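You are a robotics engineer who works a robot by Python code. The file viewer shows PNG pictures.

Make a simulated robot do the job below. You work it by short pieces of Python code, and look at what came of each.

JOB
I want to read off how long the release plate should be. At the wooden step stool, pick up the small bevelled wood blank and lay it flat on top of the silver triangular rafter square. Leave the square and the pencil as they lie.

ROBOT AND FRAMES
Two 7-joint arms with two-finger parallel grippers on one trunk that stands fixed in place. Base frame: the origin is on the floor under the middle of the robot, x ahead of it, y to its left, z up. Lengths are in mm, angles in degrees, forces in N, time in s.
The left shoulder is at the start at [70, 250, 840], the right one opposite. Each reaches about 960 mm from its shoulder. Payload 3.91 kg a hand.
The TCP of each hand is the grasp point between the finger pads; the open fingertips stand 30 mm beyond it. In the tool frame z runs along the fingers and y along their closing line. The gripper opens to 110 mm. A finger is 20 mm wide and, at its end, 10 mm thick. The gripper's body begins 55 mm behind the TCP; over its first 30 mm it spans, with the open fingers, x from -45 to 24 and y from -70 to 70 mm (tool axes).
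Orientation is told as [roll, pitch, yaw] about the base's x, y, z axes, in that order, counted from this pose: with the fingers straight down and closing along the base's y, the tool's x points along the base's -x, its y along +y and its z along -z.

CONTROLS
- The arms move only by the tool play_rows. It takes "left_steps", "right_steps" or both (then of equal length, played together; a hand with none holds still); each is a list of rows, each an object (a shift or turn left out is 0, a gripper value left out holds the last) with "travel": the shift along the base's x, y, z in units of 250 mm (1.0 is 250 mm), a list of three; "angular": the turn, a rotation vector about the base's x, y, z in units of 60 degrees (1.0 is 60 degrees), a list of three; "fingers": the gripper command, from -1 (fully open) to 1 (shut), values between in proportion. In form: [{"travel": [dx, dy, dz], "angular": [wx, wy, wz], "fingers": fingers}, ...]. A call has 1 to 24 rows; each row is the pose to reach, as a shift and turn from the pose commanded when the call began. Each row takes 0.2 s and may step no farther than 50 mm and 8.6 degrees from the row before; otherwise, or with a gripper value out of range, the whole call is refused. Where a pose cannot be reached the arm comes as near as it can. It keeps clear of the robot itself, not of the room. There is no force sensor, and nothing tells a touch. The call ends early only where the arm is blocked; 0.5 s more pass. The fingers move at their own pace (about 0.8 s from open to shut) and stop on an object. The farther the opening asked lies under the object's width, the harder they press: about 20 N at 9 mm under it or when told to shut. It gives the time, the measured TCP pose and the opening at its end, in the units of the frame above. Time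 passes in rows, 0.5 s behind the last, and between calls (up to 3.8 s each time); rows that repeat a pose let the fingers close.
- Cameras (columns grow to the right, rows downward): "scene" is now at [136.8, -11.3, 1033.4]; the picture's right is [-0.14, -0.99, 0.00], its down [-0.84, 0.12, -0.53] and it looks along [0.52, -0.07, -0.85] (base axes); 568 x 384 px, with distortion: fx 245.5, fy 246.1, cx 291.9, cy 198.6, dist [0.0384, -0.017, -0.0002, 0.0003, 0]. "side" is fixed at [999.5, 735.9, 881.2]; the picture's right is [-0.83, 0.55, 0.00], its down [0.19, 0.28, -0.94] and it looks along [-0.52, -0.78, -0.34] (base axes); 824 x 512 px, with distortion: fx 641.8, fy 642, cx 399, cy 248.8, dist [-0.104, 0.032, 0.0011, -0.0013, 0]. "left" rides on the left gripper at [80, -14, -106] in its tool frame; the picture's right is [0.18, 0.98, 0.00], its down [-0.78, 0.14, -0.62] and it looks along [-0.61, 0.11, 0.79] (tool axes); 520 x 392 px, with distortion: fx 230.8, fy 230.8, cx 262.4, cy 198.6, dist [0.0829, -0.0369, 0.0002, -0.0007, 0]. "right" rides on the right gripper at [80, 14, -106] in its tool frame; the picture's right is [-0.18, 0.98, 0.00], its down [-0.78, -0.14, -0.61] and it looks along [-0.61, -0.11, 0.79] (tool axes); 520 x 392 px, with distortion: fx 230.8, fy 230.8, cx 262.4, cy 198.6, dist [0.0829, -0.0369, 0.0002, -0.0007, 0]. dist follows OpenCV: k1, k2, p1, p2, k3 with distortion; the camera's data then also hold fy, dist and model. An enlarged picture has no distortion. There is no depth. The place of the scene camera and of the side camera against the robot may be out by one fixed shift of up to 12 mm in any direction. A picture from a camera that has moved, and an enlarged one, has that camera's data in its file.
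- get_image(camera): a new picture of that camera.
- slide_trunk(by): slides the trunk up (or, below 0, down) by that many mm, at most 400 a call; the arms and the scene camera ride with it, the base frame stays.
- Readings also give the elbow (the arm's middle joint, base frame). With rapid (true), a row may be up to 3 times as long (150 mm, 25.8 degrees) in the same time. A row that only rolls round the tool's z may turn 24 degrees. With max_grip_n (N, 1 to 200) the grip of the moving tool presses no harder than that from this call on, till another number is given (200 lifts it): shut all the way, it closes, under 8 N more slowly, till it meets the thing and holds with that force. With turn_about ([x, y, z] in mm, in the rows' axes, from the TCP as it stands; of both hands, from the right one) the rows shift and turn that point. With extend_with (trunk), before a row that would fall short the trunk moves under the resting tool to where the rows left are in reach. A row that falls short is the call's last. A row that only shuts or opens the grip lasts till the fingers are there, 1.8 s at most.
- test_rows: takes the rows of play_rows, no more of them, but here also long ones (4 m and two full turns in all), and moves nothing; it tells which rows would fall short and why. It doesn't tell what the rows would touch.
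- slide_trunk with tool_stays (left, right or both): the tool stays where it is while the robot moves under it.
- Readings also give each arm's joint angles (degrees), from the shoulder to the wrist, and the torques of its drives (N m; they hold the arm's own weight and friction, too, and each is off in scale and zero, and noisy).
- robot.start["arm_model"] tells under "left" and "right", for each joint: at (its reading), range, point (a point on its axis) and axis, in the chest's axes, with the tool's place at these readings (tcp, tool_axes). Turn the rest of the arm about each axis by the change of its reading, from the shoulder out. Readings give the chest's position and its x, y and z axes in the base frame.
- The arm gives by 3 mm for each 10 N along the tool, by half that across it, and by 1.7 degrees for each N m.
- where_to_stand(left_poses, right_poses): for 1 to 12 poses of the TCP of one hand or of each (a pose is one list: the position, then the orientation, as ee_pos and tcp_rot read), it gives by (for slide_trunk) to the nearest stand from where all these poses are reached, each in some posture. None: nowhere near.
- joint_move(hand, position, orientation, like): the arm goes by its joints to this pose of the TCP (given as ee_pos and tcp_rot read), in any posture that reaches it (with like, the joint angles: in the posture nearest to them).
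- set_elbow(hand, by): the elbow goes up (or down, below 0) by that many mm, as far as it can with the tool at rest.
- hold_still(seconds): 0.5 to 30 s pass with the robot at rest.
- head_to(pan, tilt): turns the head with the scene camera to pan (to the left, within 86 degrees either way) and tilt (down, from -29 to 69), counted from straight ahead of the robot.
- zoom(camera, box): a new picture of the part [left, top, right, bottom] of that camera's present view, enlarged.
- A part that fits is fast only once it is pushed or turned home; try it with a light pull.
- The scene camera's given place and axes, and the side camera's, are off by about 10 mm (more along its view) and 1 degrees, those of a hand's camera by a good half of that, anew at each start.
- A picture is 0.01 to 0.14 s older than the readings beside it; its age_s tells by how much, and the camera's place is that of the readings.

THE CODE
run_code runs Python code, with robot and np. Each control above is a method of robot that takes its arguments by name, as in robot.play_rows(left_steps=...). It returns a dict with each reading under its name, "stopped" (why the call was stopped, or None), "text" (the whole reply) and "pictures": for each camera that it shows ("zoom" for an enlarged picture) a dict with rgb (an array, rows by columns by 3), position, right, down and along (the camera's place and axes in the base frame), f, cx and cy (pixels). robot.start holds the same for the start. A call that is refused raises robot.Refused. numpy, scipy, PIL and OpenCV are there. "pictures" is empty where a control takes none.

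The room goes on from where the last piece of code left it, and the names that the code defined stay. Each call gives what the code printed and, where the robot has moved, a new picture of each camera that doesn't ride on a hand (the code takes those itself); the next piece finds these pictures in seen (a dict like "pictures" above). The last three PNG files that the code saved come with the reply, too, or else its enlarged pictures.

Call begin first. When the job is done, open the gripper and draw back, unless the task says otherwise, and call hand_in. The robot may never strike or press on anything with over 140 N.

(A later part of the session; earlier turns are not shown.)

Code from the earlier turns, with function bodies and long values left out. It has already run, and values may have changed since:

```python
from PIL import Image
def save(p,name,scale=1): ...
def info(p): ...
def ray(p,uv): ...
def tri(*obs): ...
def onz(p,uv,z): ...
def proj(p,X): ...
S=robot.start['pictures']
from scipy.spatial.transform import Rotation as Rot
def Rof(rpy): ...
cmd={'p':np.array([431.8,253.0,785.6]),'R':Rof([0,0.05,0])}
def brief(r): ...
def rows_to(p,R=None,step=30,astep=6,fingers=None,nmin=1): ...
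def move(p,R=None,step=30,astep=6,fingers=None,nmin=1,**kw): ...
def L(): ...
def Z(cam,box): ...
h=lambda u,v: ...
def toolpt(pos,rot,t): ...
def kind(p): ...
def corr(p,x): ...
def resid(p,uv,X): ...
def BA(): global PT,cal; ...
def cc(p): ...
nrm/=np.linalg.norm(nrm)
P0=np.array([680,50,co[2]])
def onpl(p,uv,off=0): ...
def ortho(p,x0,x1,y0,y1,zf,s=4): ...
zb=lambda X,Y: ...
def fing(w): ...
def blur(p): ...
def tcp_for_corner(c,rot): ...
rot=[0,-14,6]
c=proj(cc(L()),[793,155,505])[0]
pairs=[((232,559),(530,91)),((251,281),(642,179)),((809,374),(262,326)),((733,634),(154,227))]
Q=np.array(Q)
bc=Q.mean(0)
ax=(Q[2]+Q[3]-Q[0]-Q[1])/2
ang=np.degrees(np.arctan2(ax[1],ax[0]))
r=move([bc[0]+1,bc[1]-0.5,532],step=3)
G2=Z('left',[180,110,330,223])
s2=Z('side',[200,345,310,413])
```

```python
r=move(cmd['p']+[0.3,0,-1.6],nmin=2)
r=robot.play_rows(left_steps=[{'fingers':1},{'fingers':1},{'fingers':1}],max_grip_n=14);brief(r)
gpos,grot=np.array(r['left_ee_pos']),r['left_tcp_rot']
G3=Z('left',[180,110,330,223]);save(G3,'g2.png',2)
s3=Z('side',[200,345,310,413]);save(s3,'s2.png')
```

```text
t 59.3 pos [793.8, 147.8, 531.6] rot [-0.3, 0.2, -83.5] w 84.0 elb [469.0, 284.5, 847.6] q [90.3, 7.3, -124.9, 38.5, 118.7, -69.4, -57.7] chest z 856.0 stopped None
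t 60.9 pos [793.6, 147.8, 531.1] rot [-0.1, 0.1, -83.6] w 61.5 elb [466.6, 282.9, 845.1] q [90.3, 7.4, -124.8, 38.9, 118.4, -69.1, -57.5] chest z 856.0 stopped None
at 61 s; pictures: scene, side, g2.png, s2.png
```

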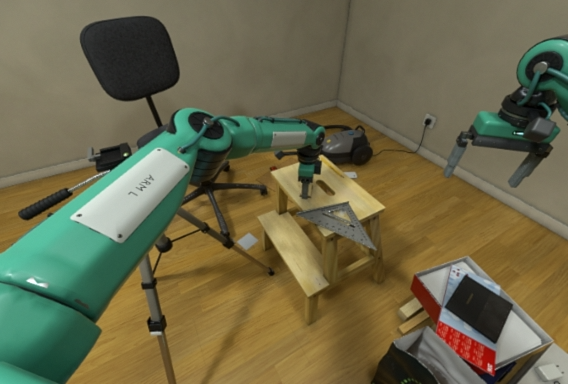

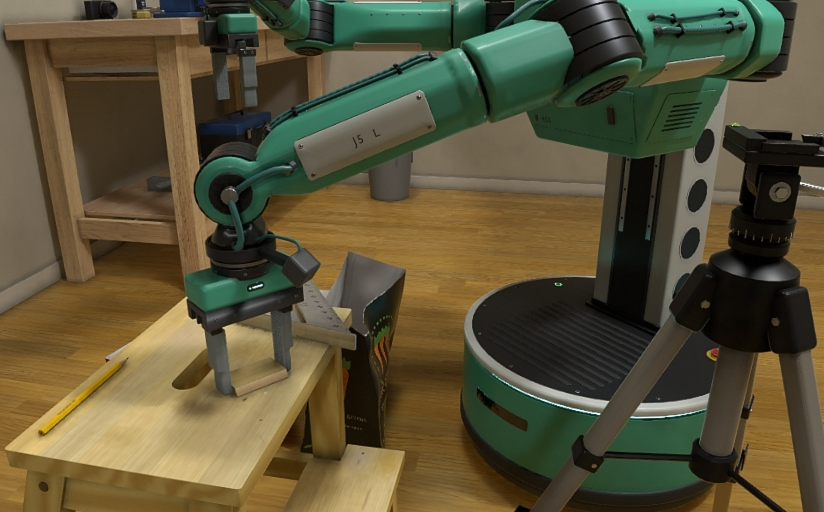

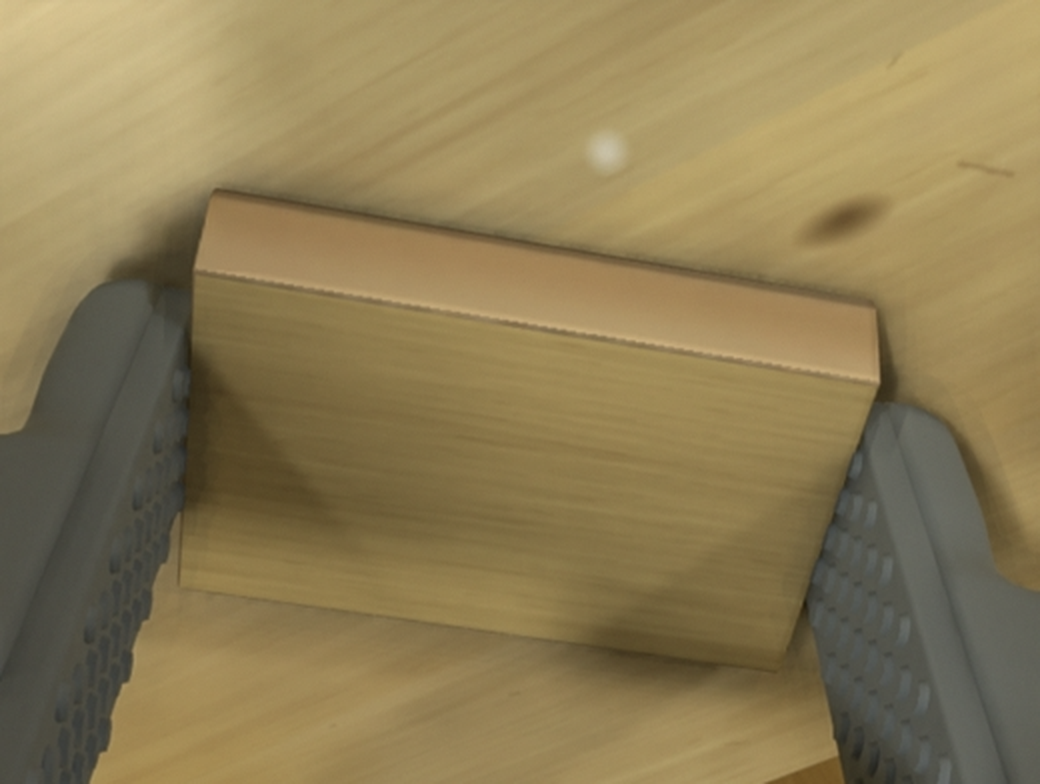

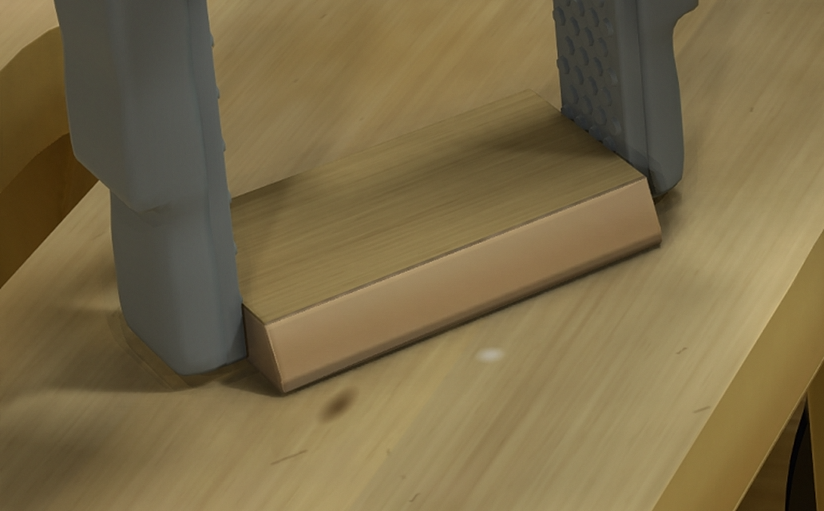

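```python
r=move(cmd['p']+[0,0,12],step=3)
r=move(cmd['p']+[-3,0,38],step=10)
G4=Z('left',[180,110,330,223]);save(G4,'g2.png',2)
```

```text
t 62.0 pos [794.1, 147.4, 543.1] rot [-0.1, 0.1, -83.6] w 61.5 elb [468.2, 291.7, 855.4] q [91.4, 7.9, -124.3, 39.9, 118.1, -69.9, -57.0] chest z 856.0 stopped None
t 63.2 pos [791.9, 148.5, 580.8] rot [-0.1, 0.1, -83.6] w 61.5 elb [465.8, 300.0, 878.4] q [94.8, 9.6, -122.8, 43.6, 117.3, -72.2, -55.4] chest z 856.0 stopped None
at 63 s; pictures: scene, side, g2.png
```

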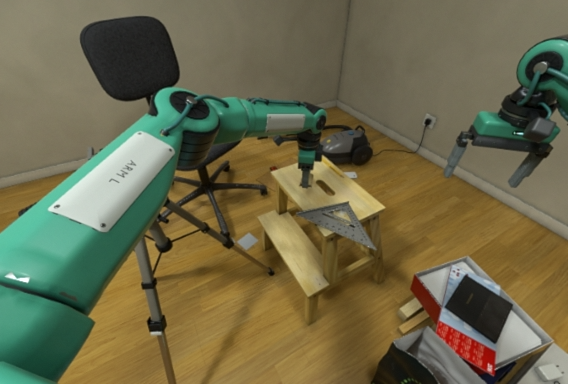

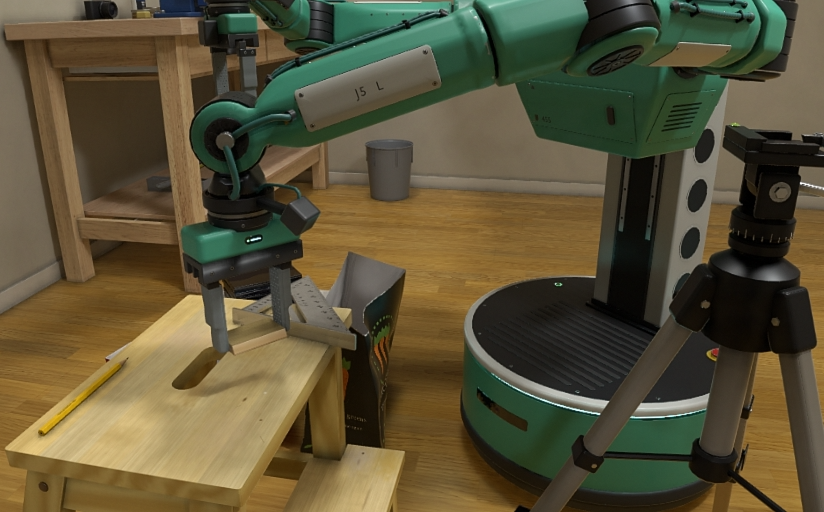

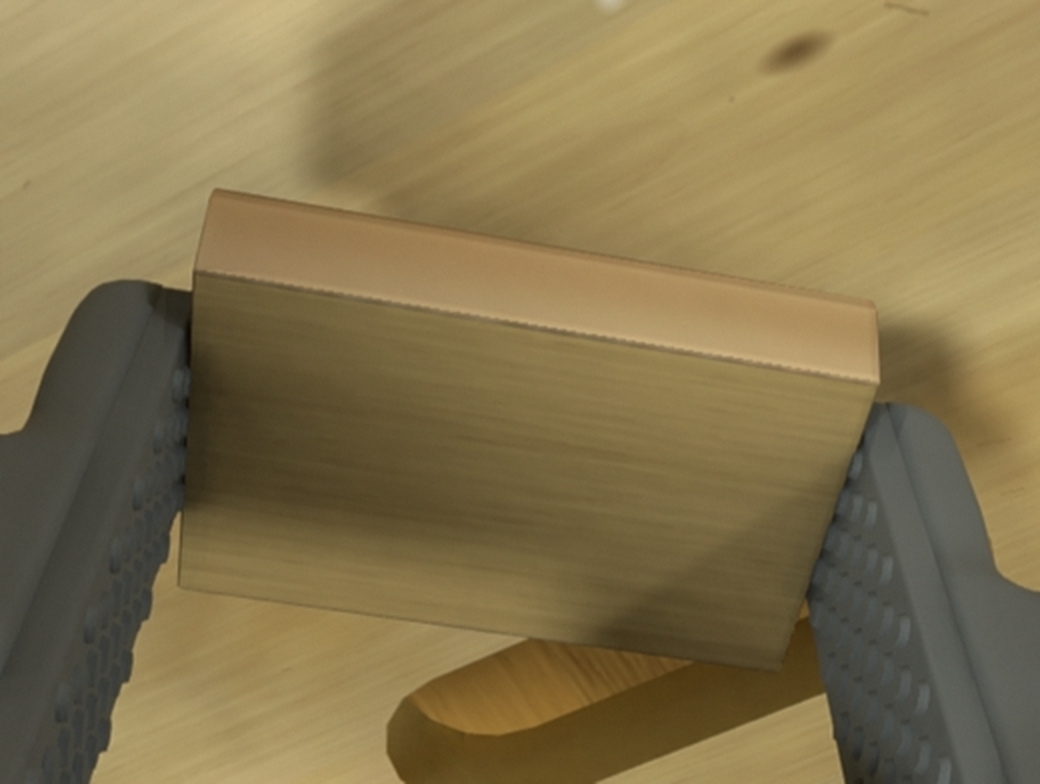

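```python
tilt=Rot.from_rotvec(np.cross([0,0,1],nrm)/np.linalg.norm(np.cross([0,0,1],nrm))*np.arccos(nrm[2]))
Rp=tilt*Rof([0,0,-12.8]);print(Rp.as_euler('xyz',degrees=True))
ctr=np.array([672,38,zb(672,38)]);tp=ctr+31.4*nrm;print(ctr,tp)
r=move([735,90,585],[0,0,-48],step=12,astep=4)
r=robot.set_elbow(hand='left',by=30);brief(r)
r=move(tp+[0,0,42],Rp,step=12,astep=4)
r=move(tp+[0,0,20],Rp,step=6)
H=L();save(H,'l.png',2)
s2=Z('side',[240,270,365,348]);save(s2,'s2.png')
```

```text
[  3.093474    -3.54584453 -12.8957762 ]
[672.          38.         507.94871663] [669.73156296  36.78101672 539.24293771]
t 66.0 pos [735.1, 89.6, 586.8] rot [0.1, 0.1, -48.1] w 61.5 elb [463.6, 306.9, 915.2] q [100.0, 10.4, -124.8, 60.6, 116.2, -67.3, -6.1] chest z 856.0 stopped None
t 66.9 pos [735.1, 89.5, 588.3] rot [0.2, 0.1, -48.1] w 61.5 elb [458.9, 282.7, 945.1] q [104.8, 6.4, -136.6, 60.7, 128.7, -61.7, -10.0] chest z 856.0 stopped None
t 69.2 pos [667.6, 37.9, 581.6] rot [3.2, -3.3, -13.0] w 61.5 elb [455.6, 285.5, 957.1] q [106.6, 7.5, -130.5, 77.3, 112.9, -58.6, 45.5] chest z 854.2 stopped None
t 70.4 pos [668.5, 37.4, 560.4] rot [3.2, -3.2, -13.2] w 61.5 elb [461.0, 295.7, 924.8] q [101.6, 9.2, -125.5, 76.3, 106.1, -61.1, 47.5] chest z 854.2 stopped None
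at 70 s; pictures: scene, side, l.png, s2.png
```

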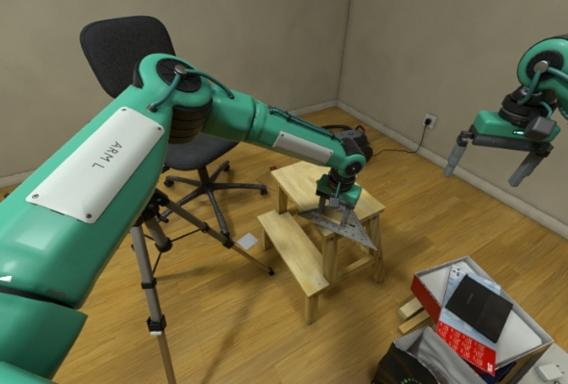

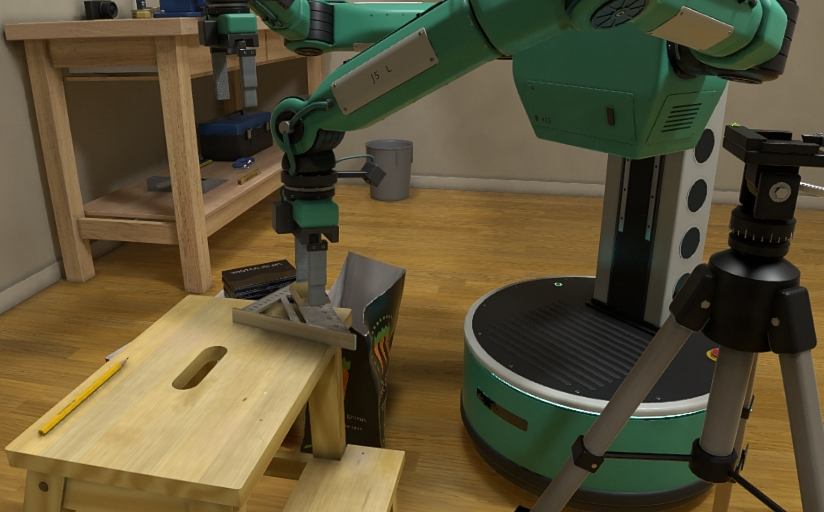

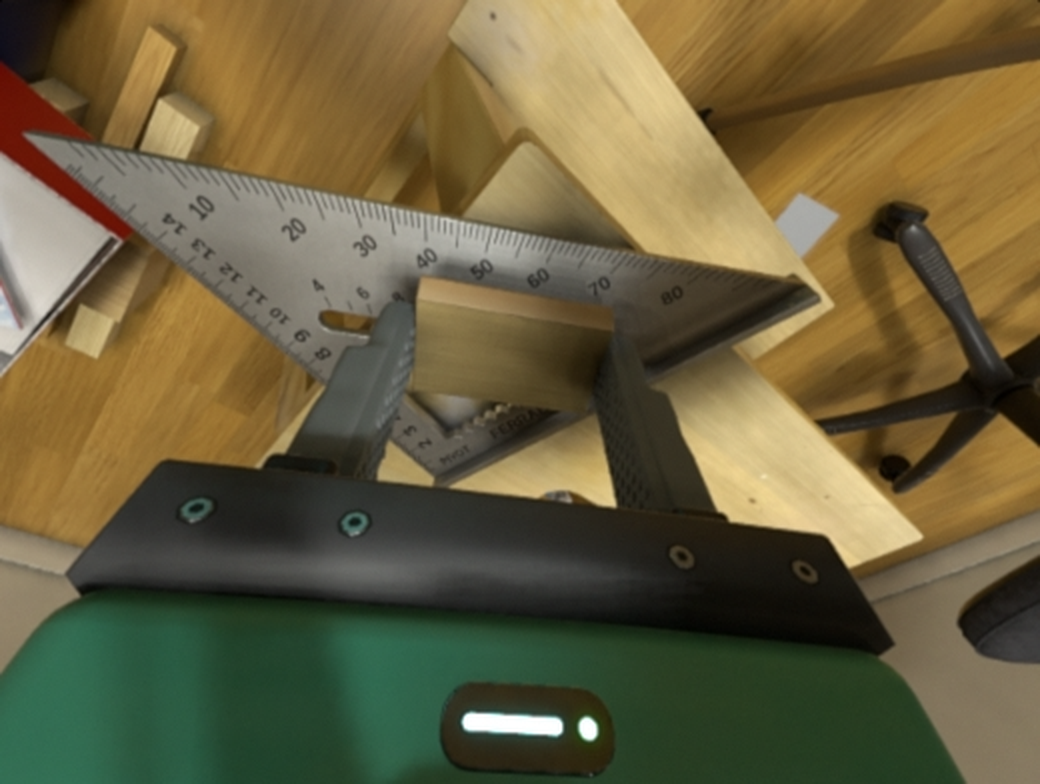

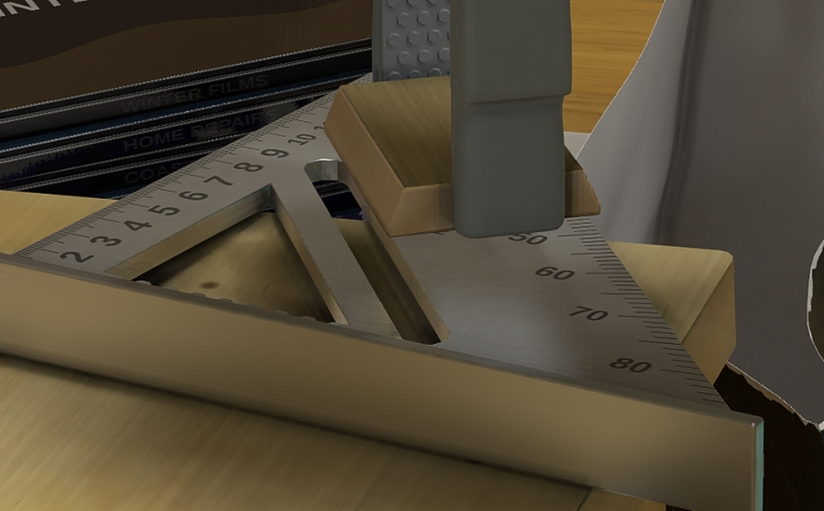

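```python
r=move(tp+[0.7,-0.3,4],Rp,step=3)
H2=Z('left',[190,90,350,210]);save(H2,'h2.png',2)
s2=Z('side',[280,285,350,329]);save(s2,'s2.png')
pos,rot=r['left_ee_pos'],r['left_tcp_rot']
for t in ([21,31,31.4],[-21,31,31.4],[21,-31,31.4],[-21,-31,31.4]):
    X=toolpt(pos,rot,t);print(X.round(1),'gap',round((X-P0)@nrm,1),proj(cc(s2),X)[0].round(),((proj(cc(H2),X)[0]+.5)*2).round())
```

```text
t 71.8 pos [669.5, 35.3, 545.0] rot [3.2, -3.2, -13.3] w 61.5 elb [464.5, 295.0, 912.7] q [100.0, 8.7, -125.7, 75.1, 105.3, -60.5, 47.3] chest z 854.2 stopped None
[658.2  71.6 514.3] gap 6.0 [602. 327.] [762. 405.]
[699.   61.9 516.6] gap 5.7 [227. 367.] [650. 731.]
[644.2  11.3 510.8] gap 5.9 [473. 140.] [133. 290.]
[685.    1.6 513.1] gap 5.6 [119. 175.] [109. 647.]
at 72 s; pictures: scene, side, h2.png, s2.png
```

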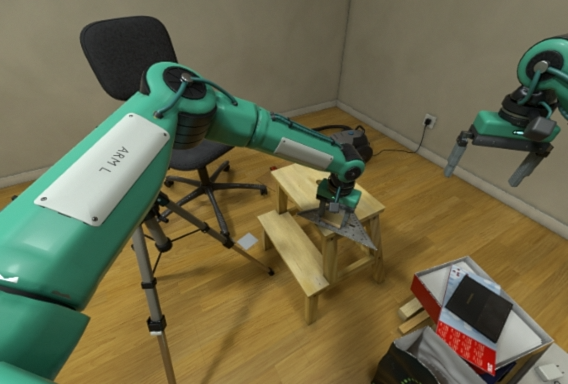

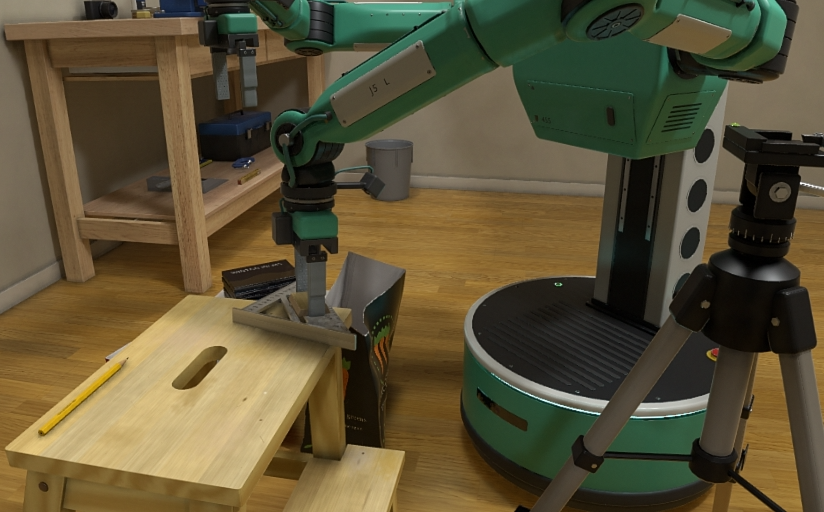

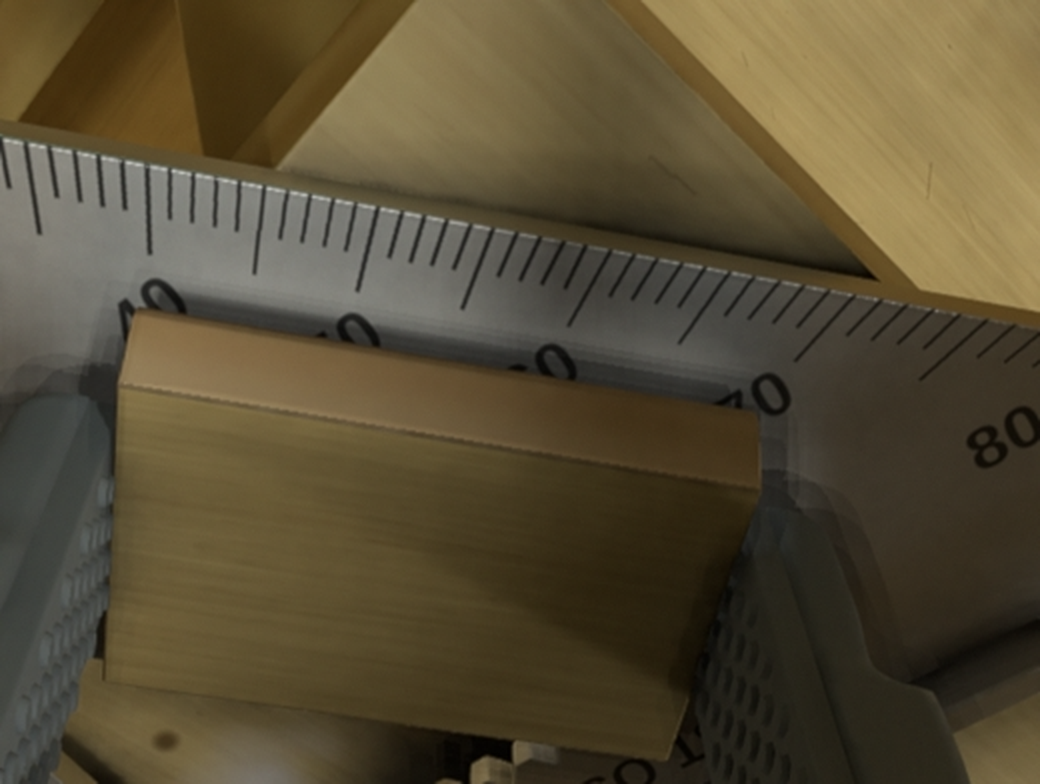

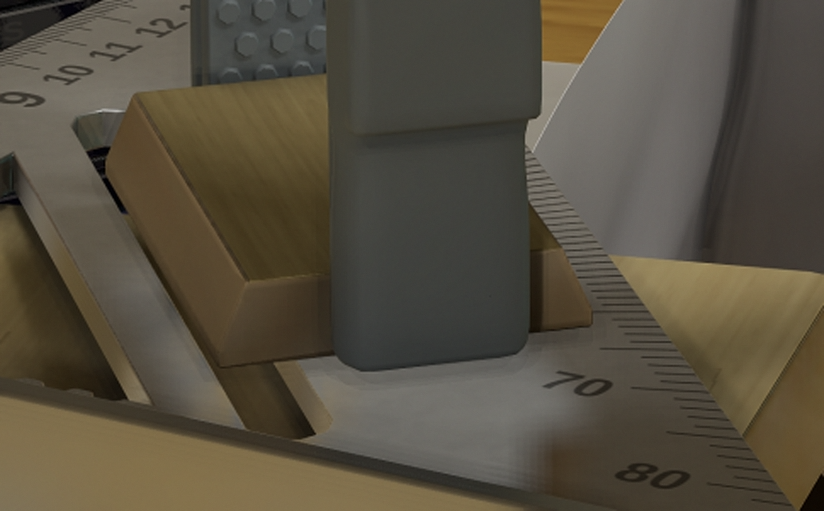

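```python
Xb,e=tri((cc(H2),h(757,412)),(cc(s2),(592,325)));print(Xb,e)
Xt,e=tri((cc(H2),h(795,360)),(cc(s2),(631,387)));print(Xt,e,'tick70 vs plane',(Xt-P0)@nrm)
print('gap',(Xb-Xt)@nrm)
def gap(r):
    return [round((toolpt(r['left_ee_pos'],r['left_tcp_rot'],t)-P0)@nrm,1) for t in ([21,31,31.4],[-21,31,31.4],[21,-31,31.4],[-21,-31,31.4])]
r=move(cmd['p']+[0.5,1.0,-3],nmin=3);print(gap(r))
```

```text
[659.   71.1 514.4] [0.2, 0.2]
[657.   75.9 508.2] [0.2, 0.2] tick70 vs plane -0.13723546135214582
gap 6.220968675193817
t 72.6 pos [670.8, 37.4, 542.3] rot [3.2, -3.2, -13.3] w 61.5 elb [463.2, 294.9, 911.2] q [99.7, 8.7, -125.8, 75.0, 105.1, -60.3, 47.3] chest z 854.2 stopped None
[np.float64(3.1), np.float64(2.9), np.float64(3.0), np.float64(2.8)]
at 73 s; pictures: scene, side
```

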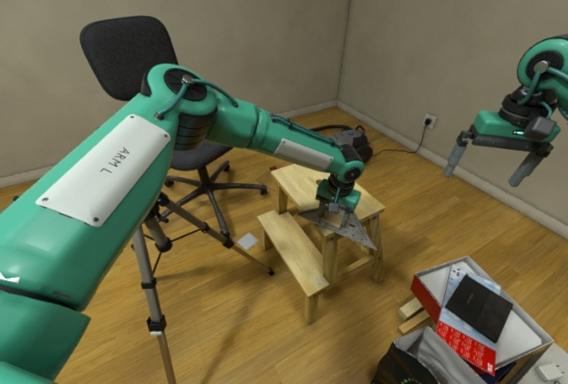

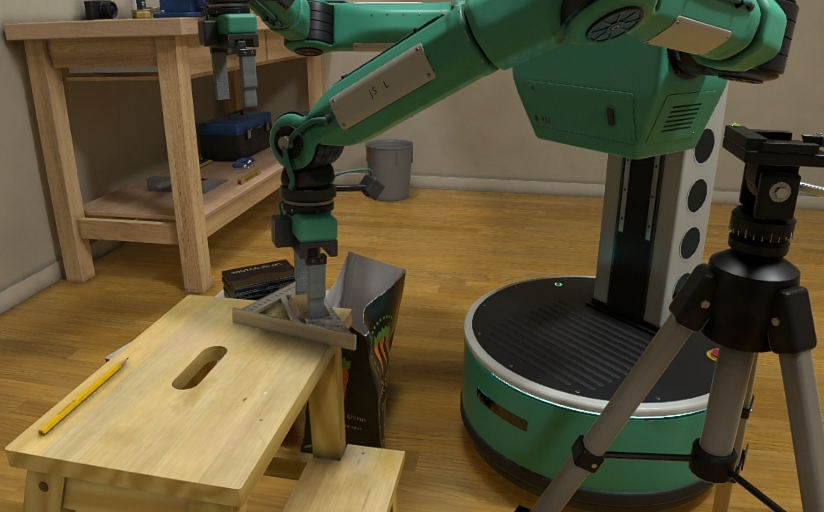

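```python
r=move(cmd['p']+[0,0,-1.7],nmin=3);print(gap(r))
g=np.mean(gap(r))
if g>0.4:
    r=move(cmd['p']+[0,0,-min(g-0.1,1.5)],nmin=3);print(gap(r))
H2=Z('left',[190,90,350,210]);save(H2,'h2.png',2)
s2=Z('side',[280,285,350,329]);save(s2,'s2.png')
```

```text
t 73.4 pos [670.0, 38.2, 540.8] rot [3.2, -3.2, -13.3] w 61.5 elb [464.5, 295.0, 908.2] q [99.5, 8.8, -125.8, 74.9, 104.9, -60.2, 47.3] chest z 854.2 stopped None
[np.float64(1.6), np.float64(1.4), np.float64(1.6), np.float64(1.3)]
t 74.2 pos [670.1, 38.5, 538.1] rot [3.3, -3.4, -13.2] w 61.5 elb [465.4, 294.1, 910.2] q [99.5, 8.8, -125.9, 75.0, 104.6, -60.0, 47.5] chest z 854.2 stopped None
[np.float64(-1.1), np.float64(-1.2), np.float64(-1.3), np.float64(-1.4)]
at 74 s; pictures: scene, side, h2.png, s2.png
```

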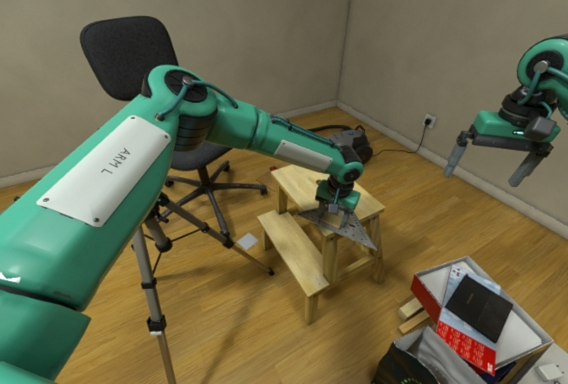

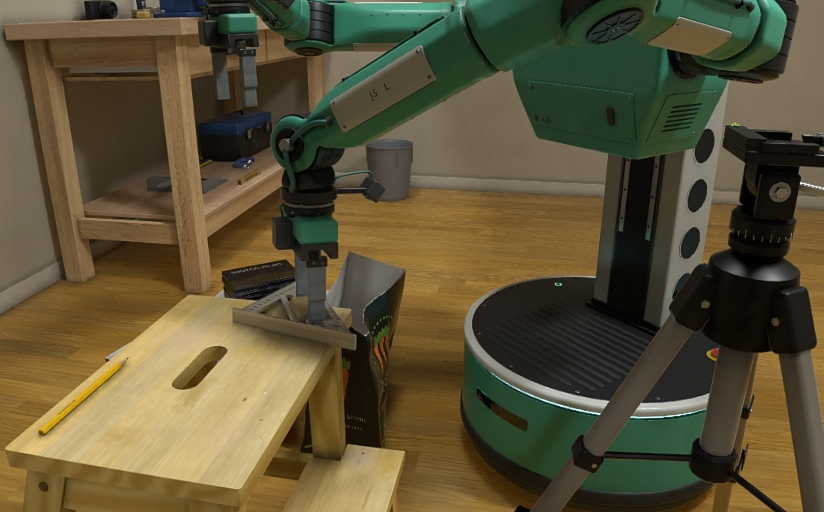

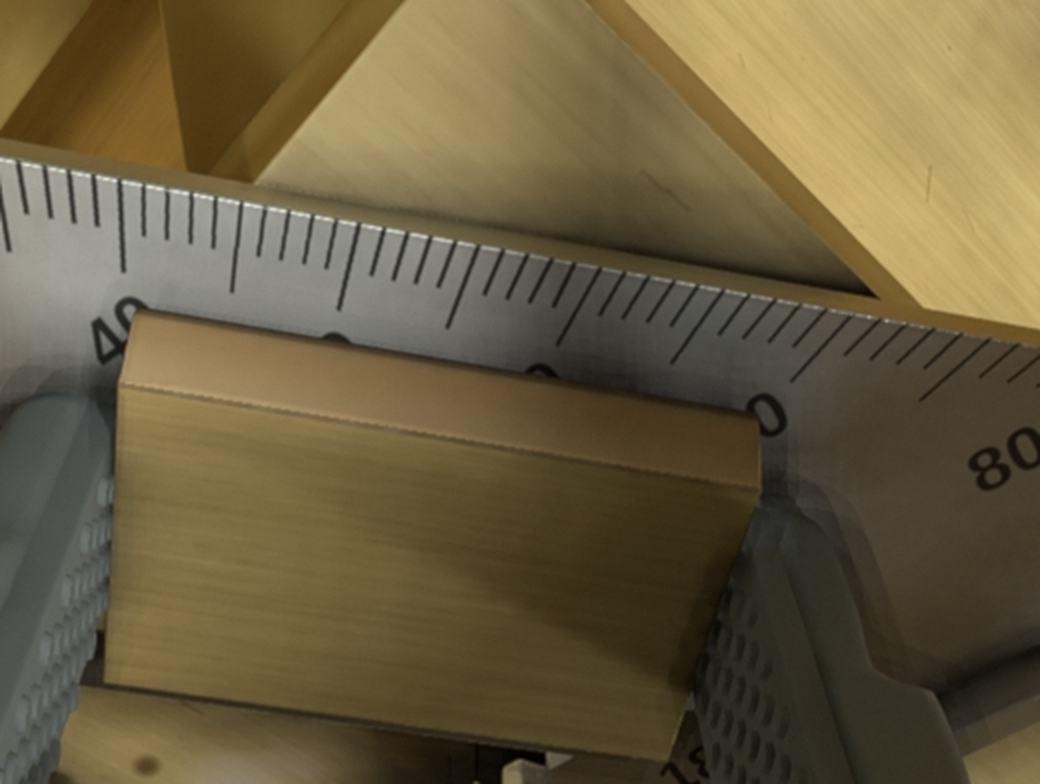

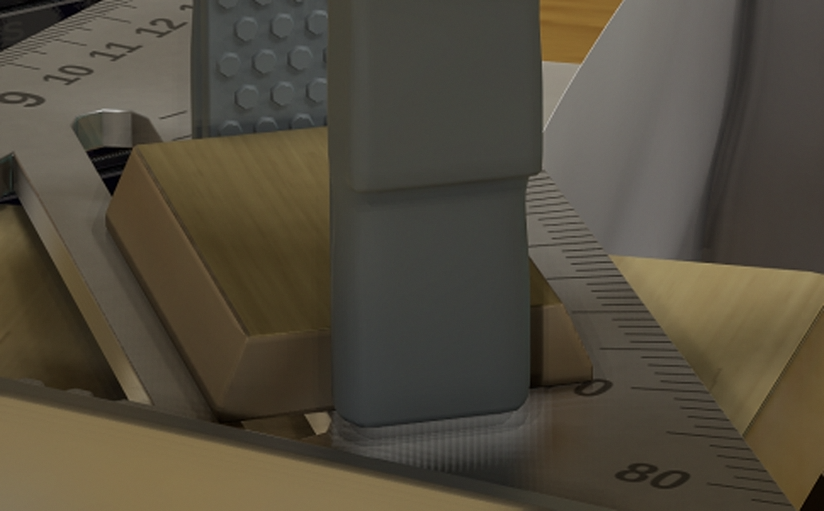

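```python
Xb,e=tri((cc(H2),h(757,413)),(cc(s2),(593,382)));print(Xb,e)
Xt,e=tri((cc(H2),h(791,381)),(cc(s2),(631,387)));print(Xt,e,'tick70 vs plane',(Xt-P0)@nrm)
print('gap',(Xb-Xt)@nrm)
```

```text
[660.6  74.4 509.1] [0.5, 0.5]
[657.4  77.5 508.9] [0.6, 0.6] tick70 vs plane 0.46939532494281466
gap 0.08849343566809688
at 74 s; pictures: none, as the robot has not moved
```

```python
r=robot.play_rows(left_steps=[{'fingers':fing(70)}]*4);brief(r)
H2=Z('left',[190,90,350,210]);save(H2,'h2.png',2)
if r['left_grip_width']>67:
    r=move(cmd['p']+nrm*15,step=3)
    r=move(cmd['p']+nrm*50,step=12)
s2=Z('side',[225,270,365,360]);save(s2,'s2.png')
save(L(),'l.png',2)
```

```text
t 75.4 pos [668.6, 38.5, 537.9] rot [3.3, -3.4, -12.8] w 70.0 elb [465.4, 294.1, 910.2] q [99.4, 8.7, -126.0, 75.0, 104.6, -60.0, 48.0] chest z 854.2 stopped None
t 76.8 pos [669.0, 36.9, 554.4] rot [3.3, -3.5, -12.7] w 70.1 elb [461.0, 296.2, 918.1] q [100.6, 9.1, -125.1, 75.9, 104.9, -61.2, 48.2] chest z 854.2 stopped None
t 78.3 pos [664.5, 34.3, 602.9] rot [3.3, -3.5, -12.7] w 70.1 elb [455.7, 307.5, 948.3] q [104.6, 10.4, -123.0, 78.3, 106.7, -64.6, 48.3] chest z 856.1 stopped None
at 78 s; pictures: scene, side, h2.png, s2.png, l.png
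```

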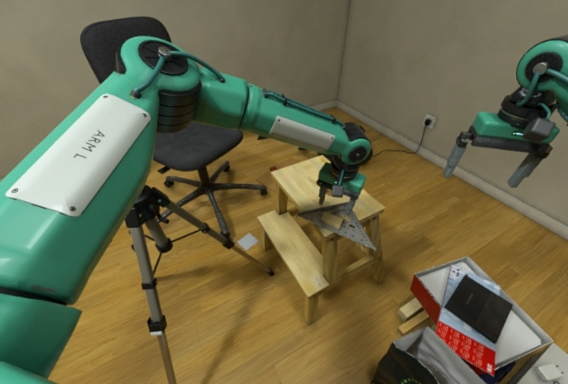

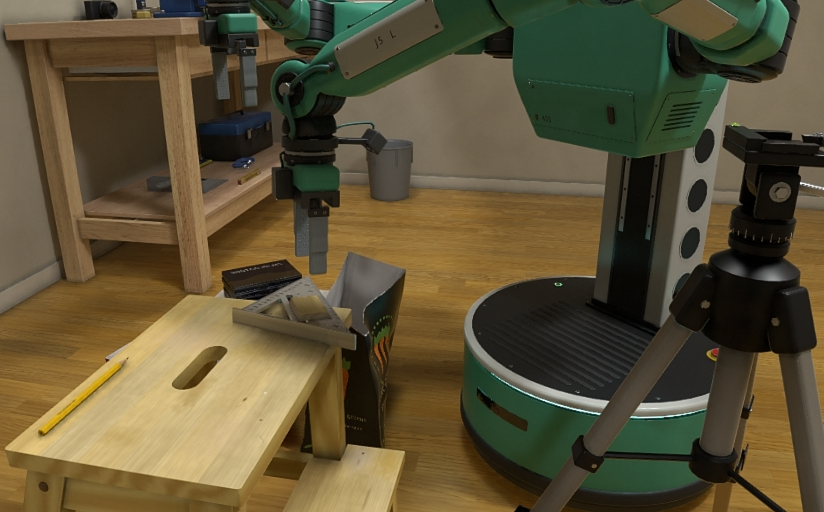

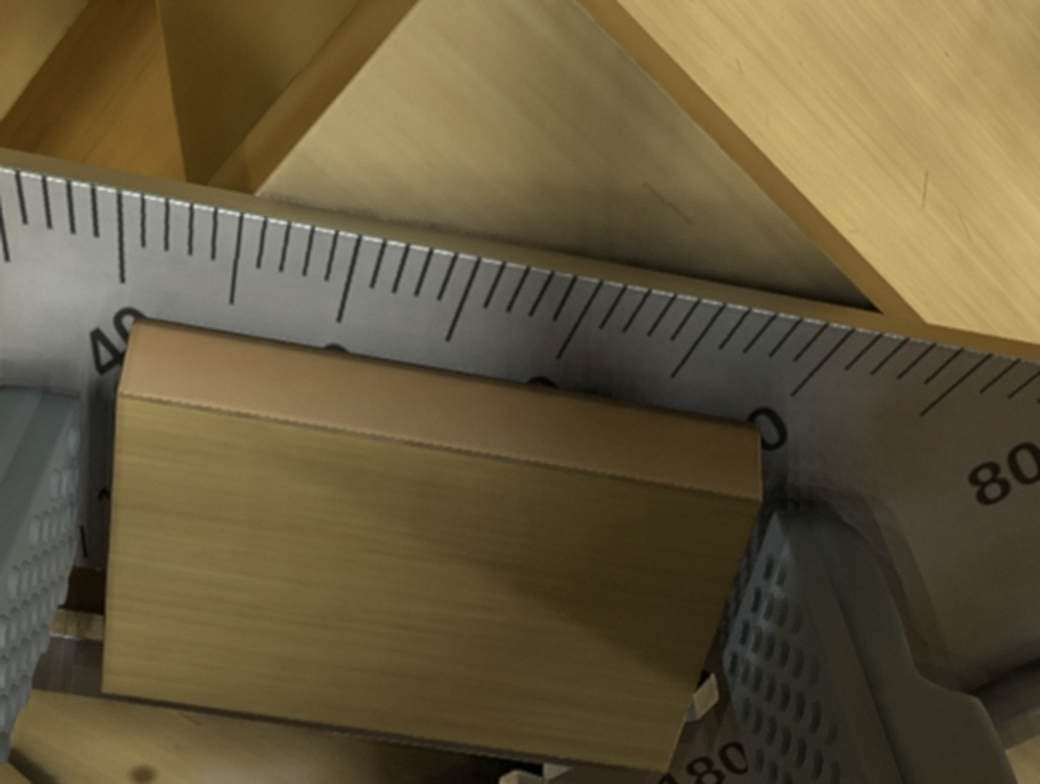

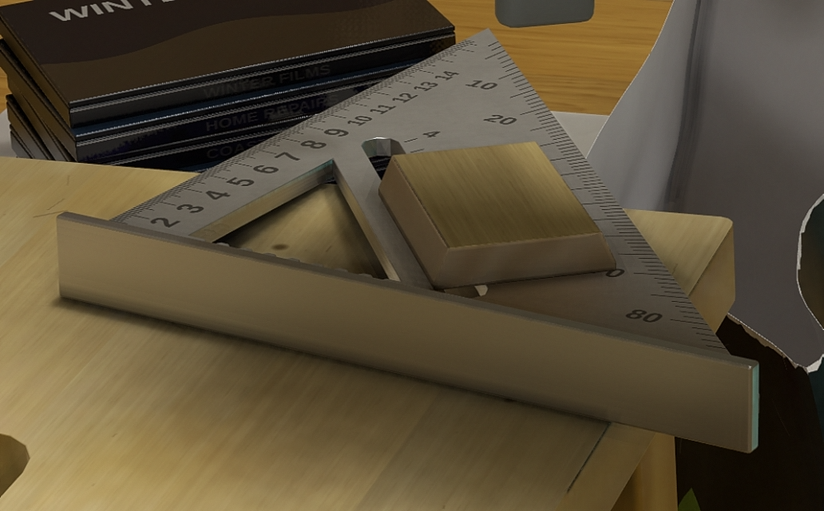

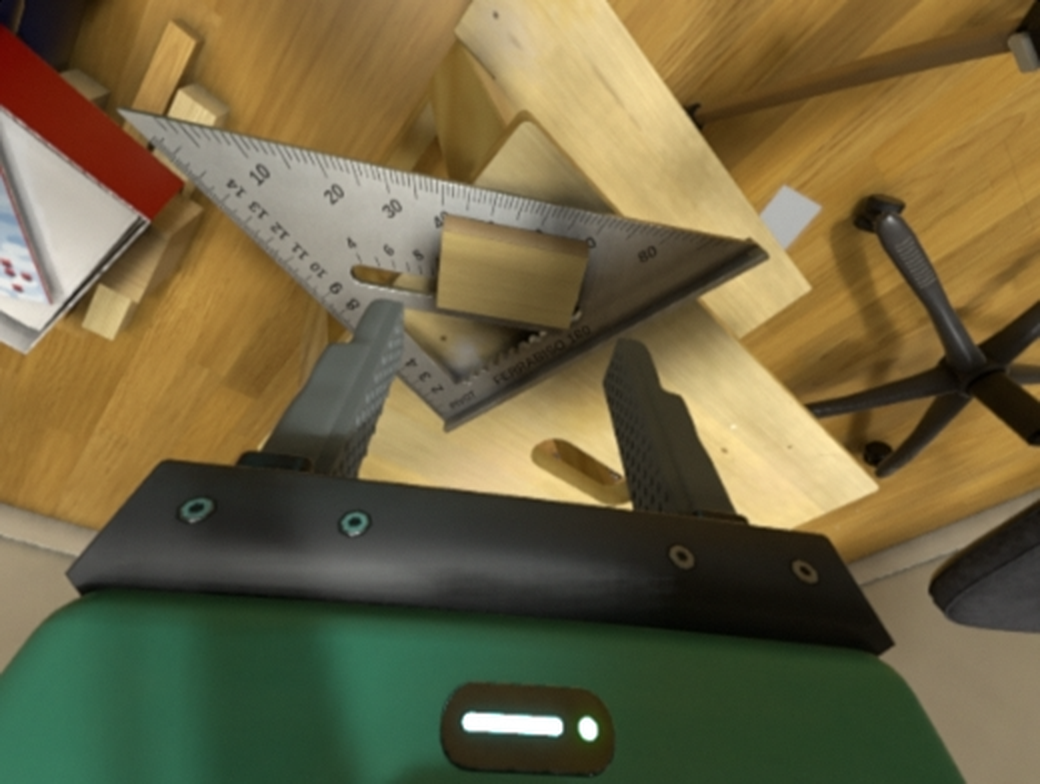

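```python
r=move([640,60,760],[0,0,0],step=25,fingers=-1)
r=move([570,130,790],step=25)
r=robot.hold_still(seconds=5)
s4=Z('side',[225,270,365,360]);save(s4,'s4.png')
print('change since release (blank area)',np.abs(blur(s4)-blur(s2))[140:290,380:620].mean())
s3=robot.get_image(camera='side')['pictures']['side']
Image.fromarray(np.vstack([S['side']['rgb'][110:],s3['rgb'][110:]])).save('cmp.png')
save(Z('scene',[265,145,395,255]),'sc.png',1.5)
```

```text
t 80.2 pos [638.5, 61.4, 762.2] rot [-0.1, 0.2, 0.1] w 109.9 elb [415.3, 352.1, 1028.5] q [117.8, 17.4, -117.3, 82.9, 119.2, -76.8, 55.8] chest z 855.5 stopped None
t 81.7 pos [567.4, 128.6, 790.7] rot [-0.1, 0.1, 0.1] w 109.9 elb [364.3, 435.0, 1056.5] q [125.2, 30.1, -117.9, 100.5, 118.5, -77.3, 59.8] chest z 855.9 stopped None
change since release (blank area) 30.40978539666856
at 87 s; pictures: scene, side, s4.png, cmp.png, sc.png
```

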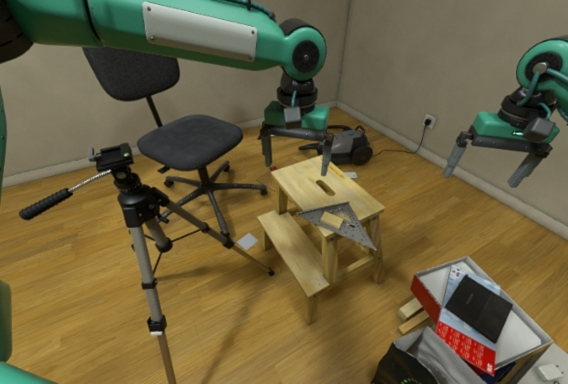

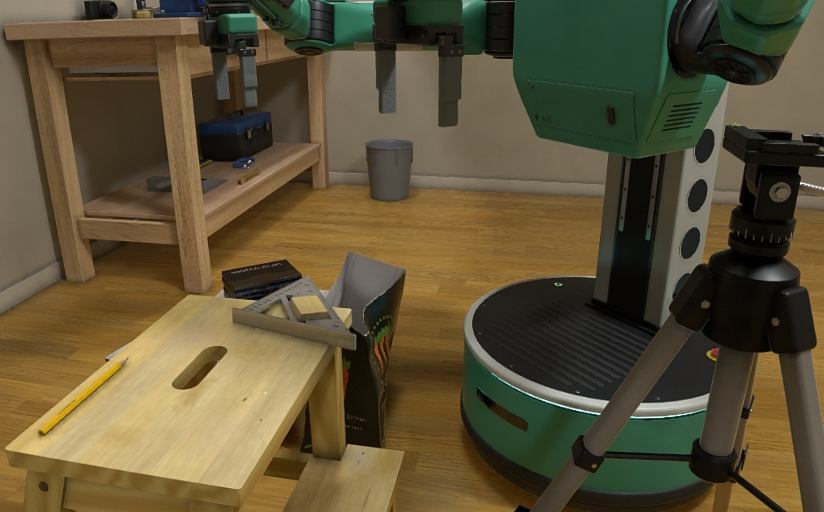

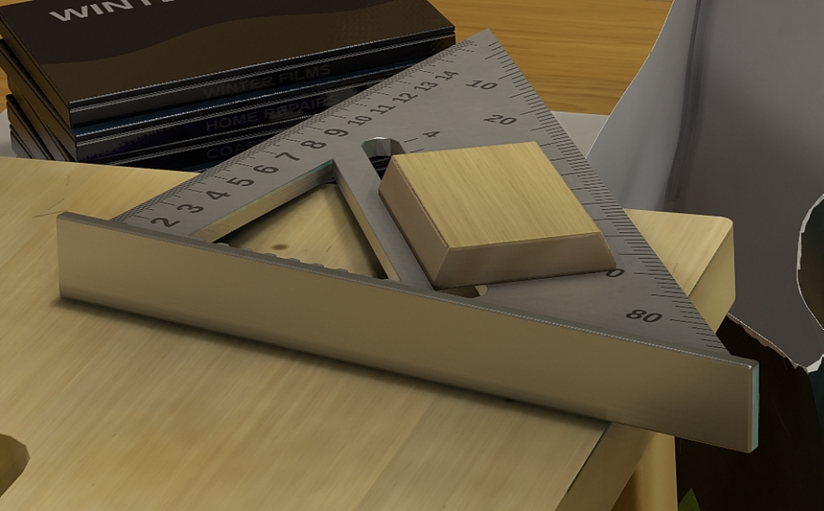

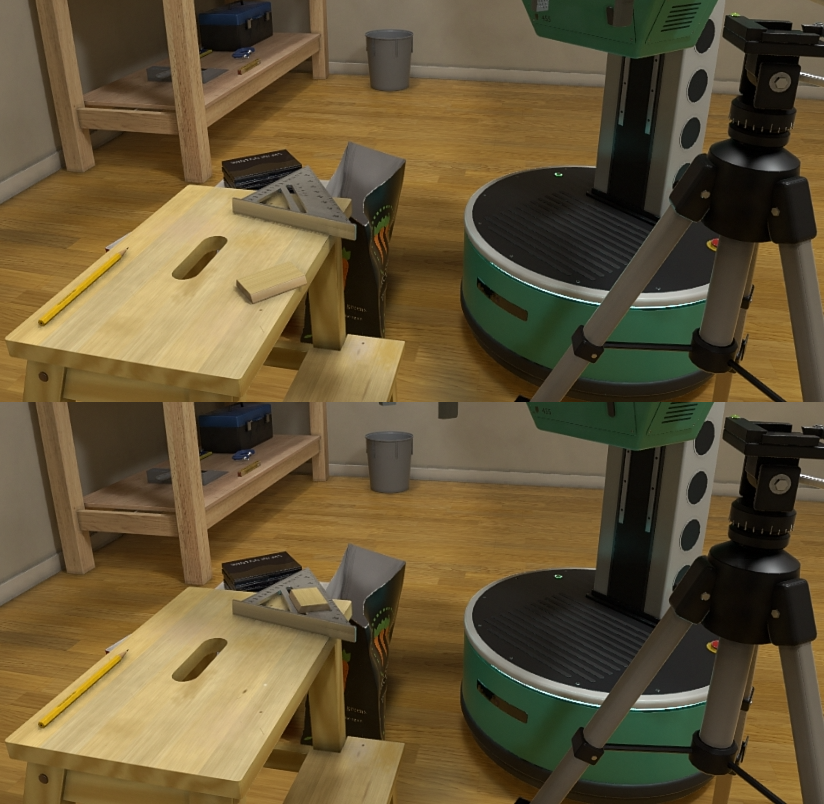

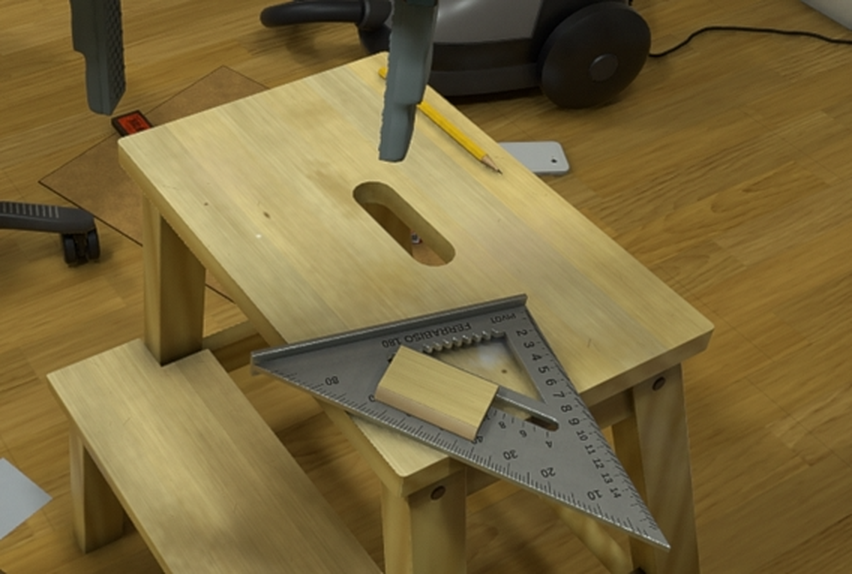

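Request:
hand_in()

```text
Handed in.
```

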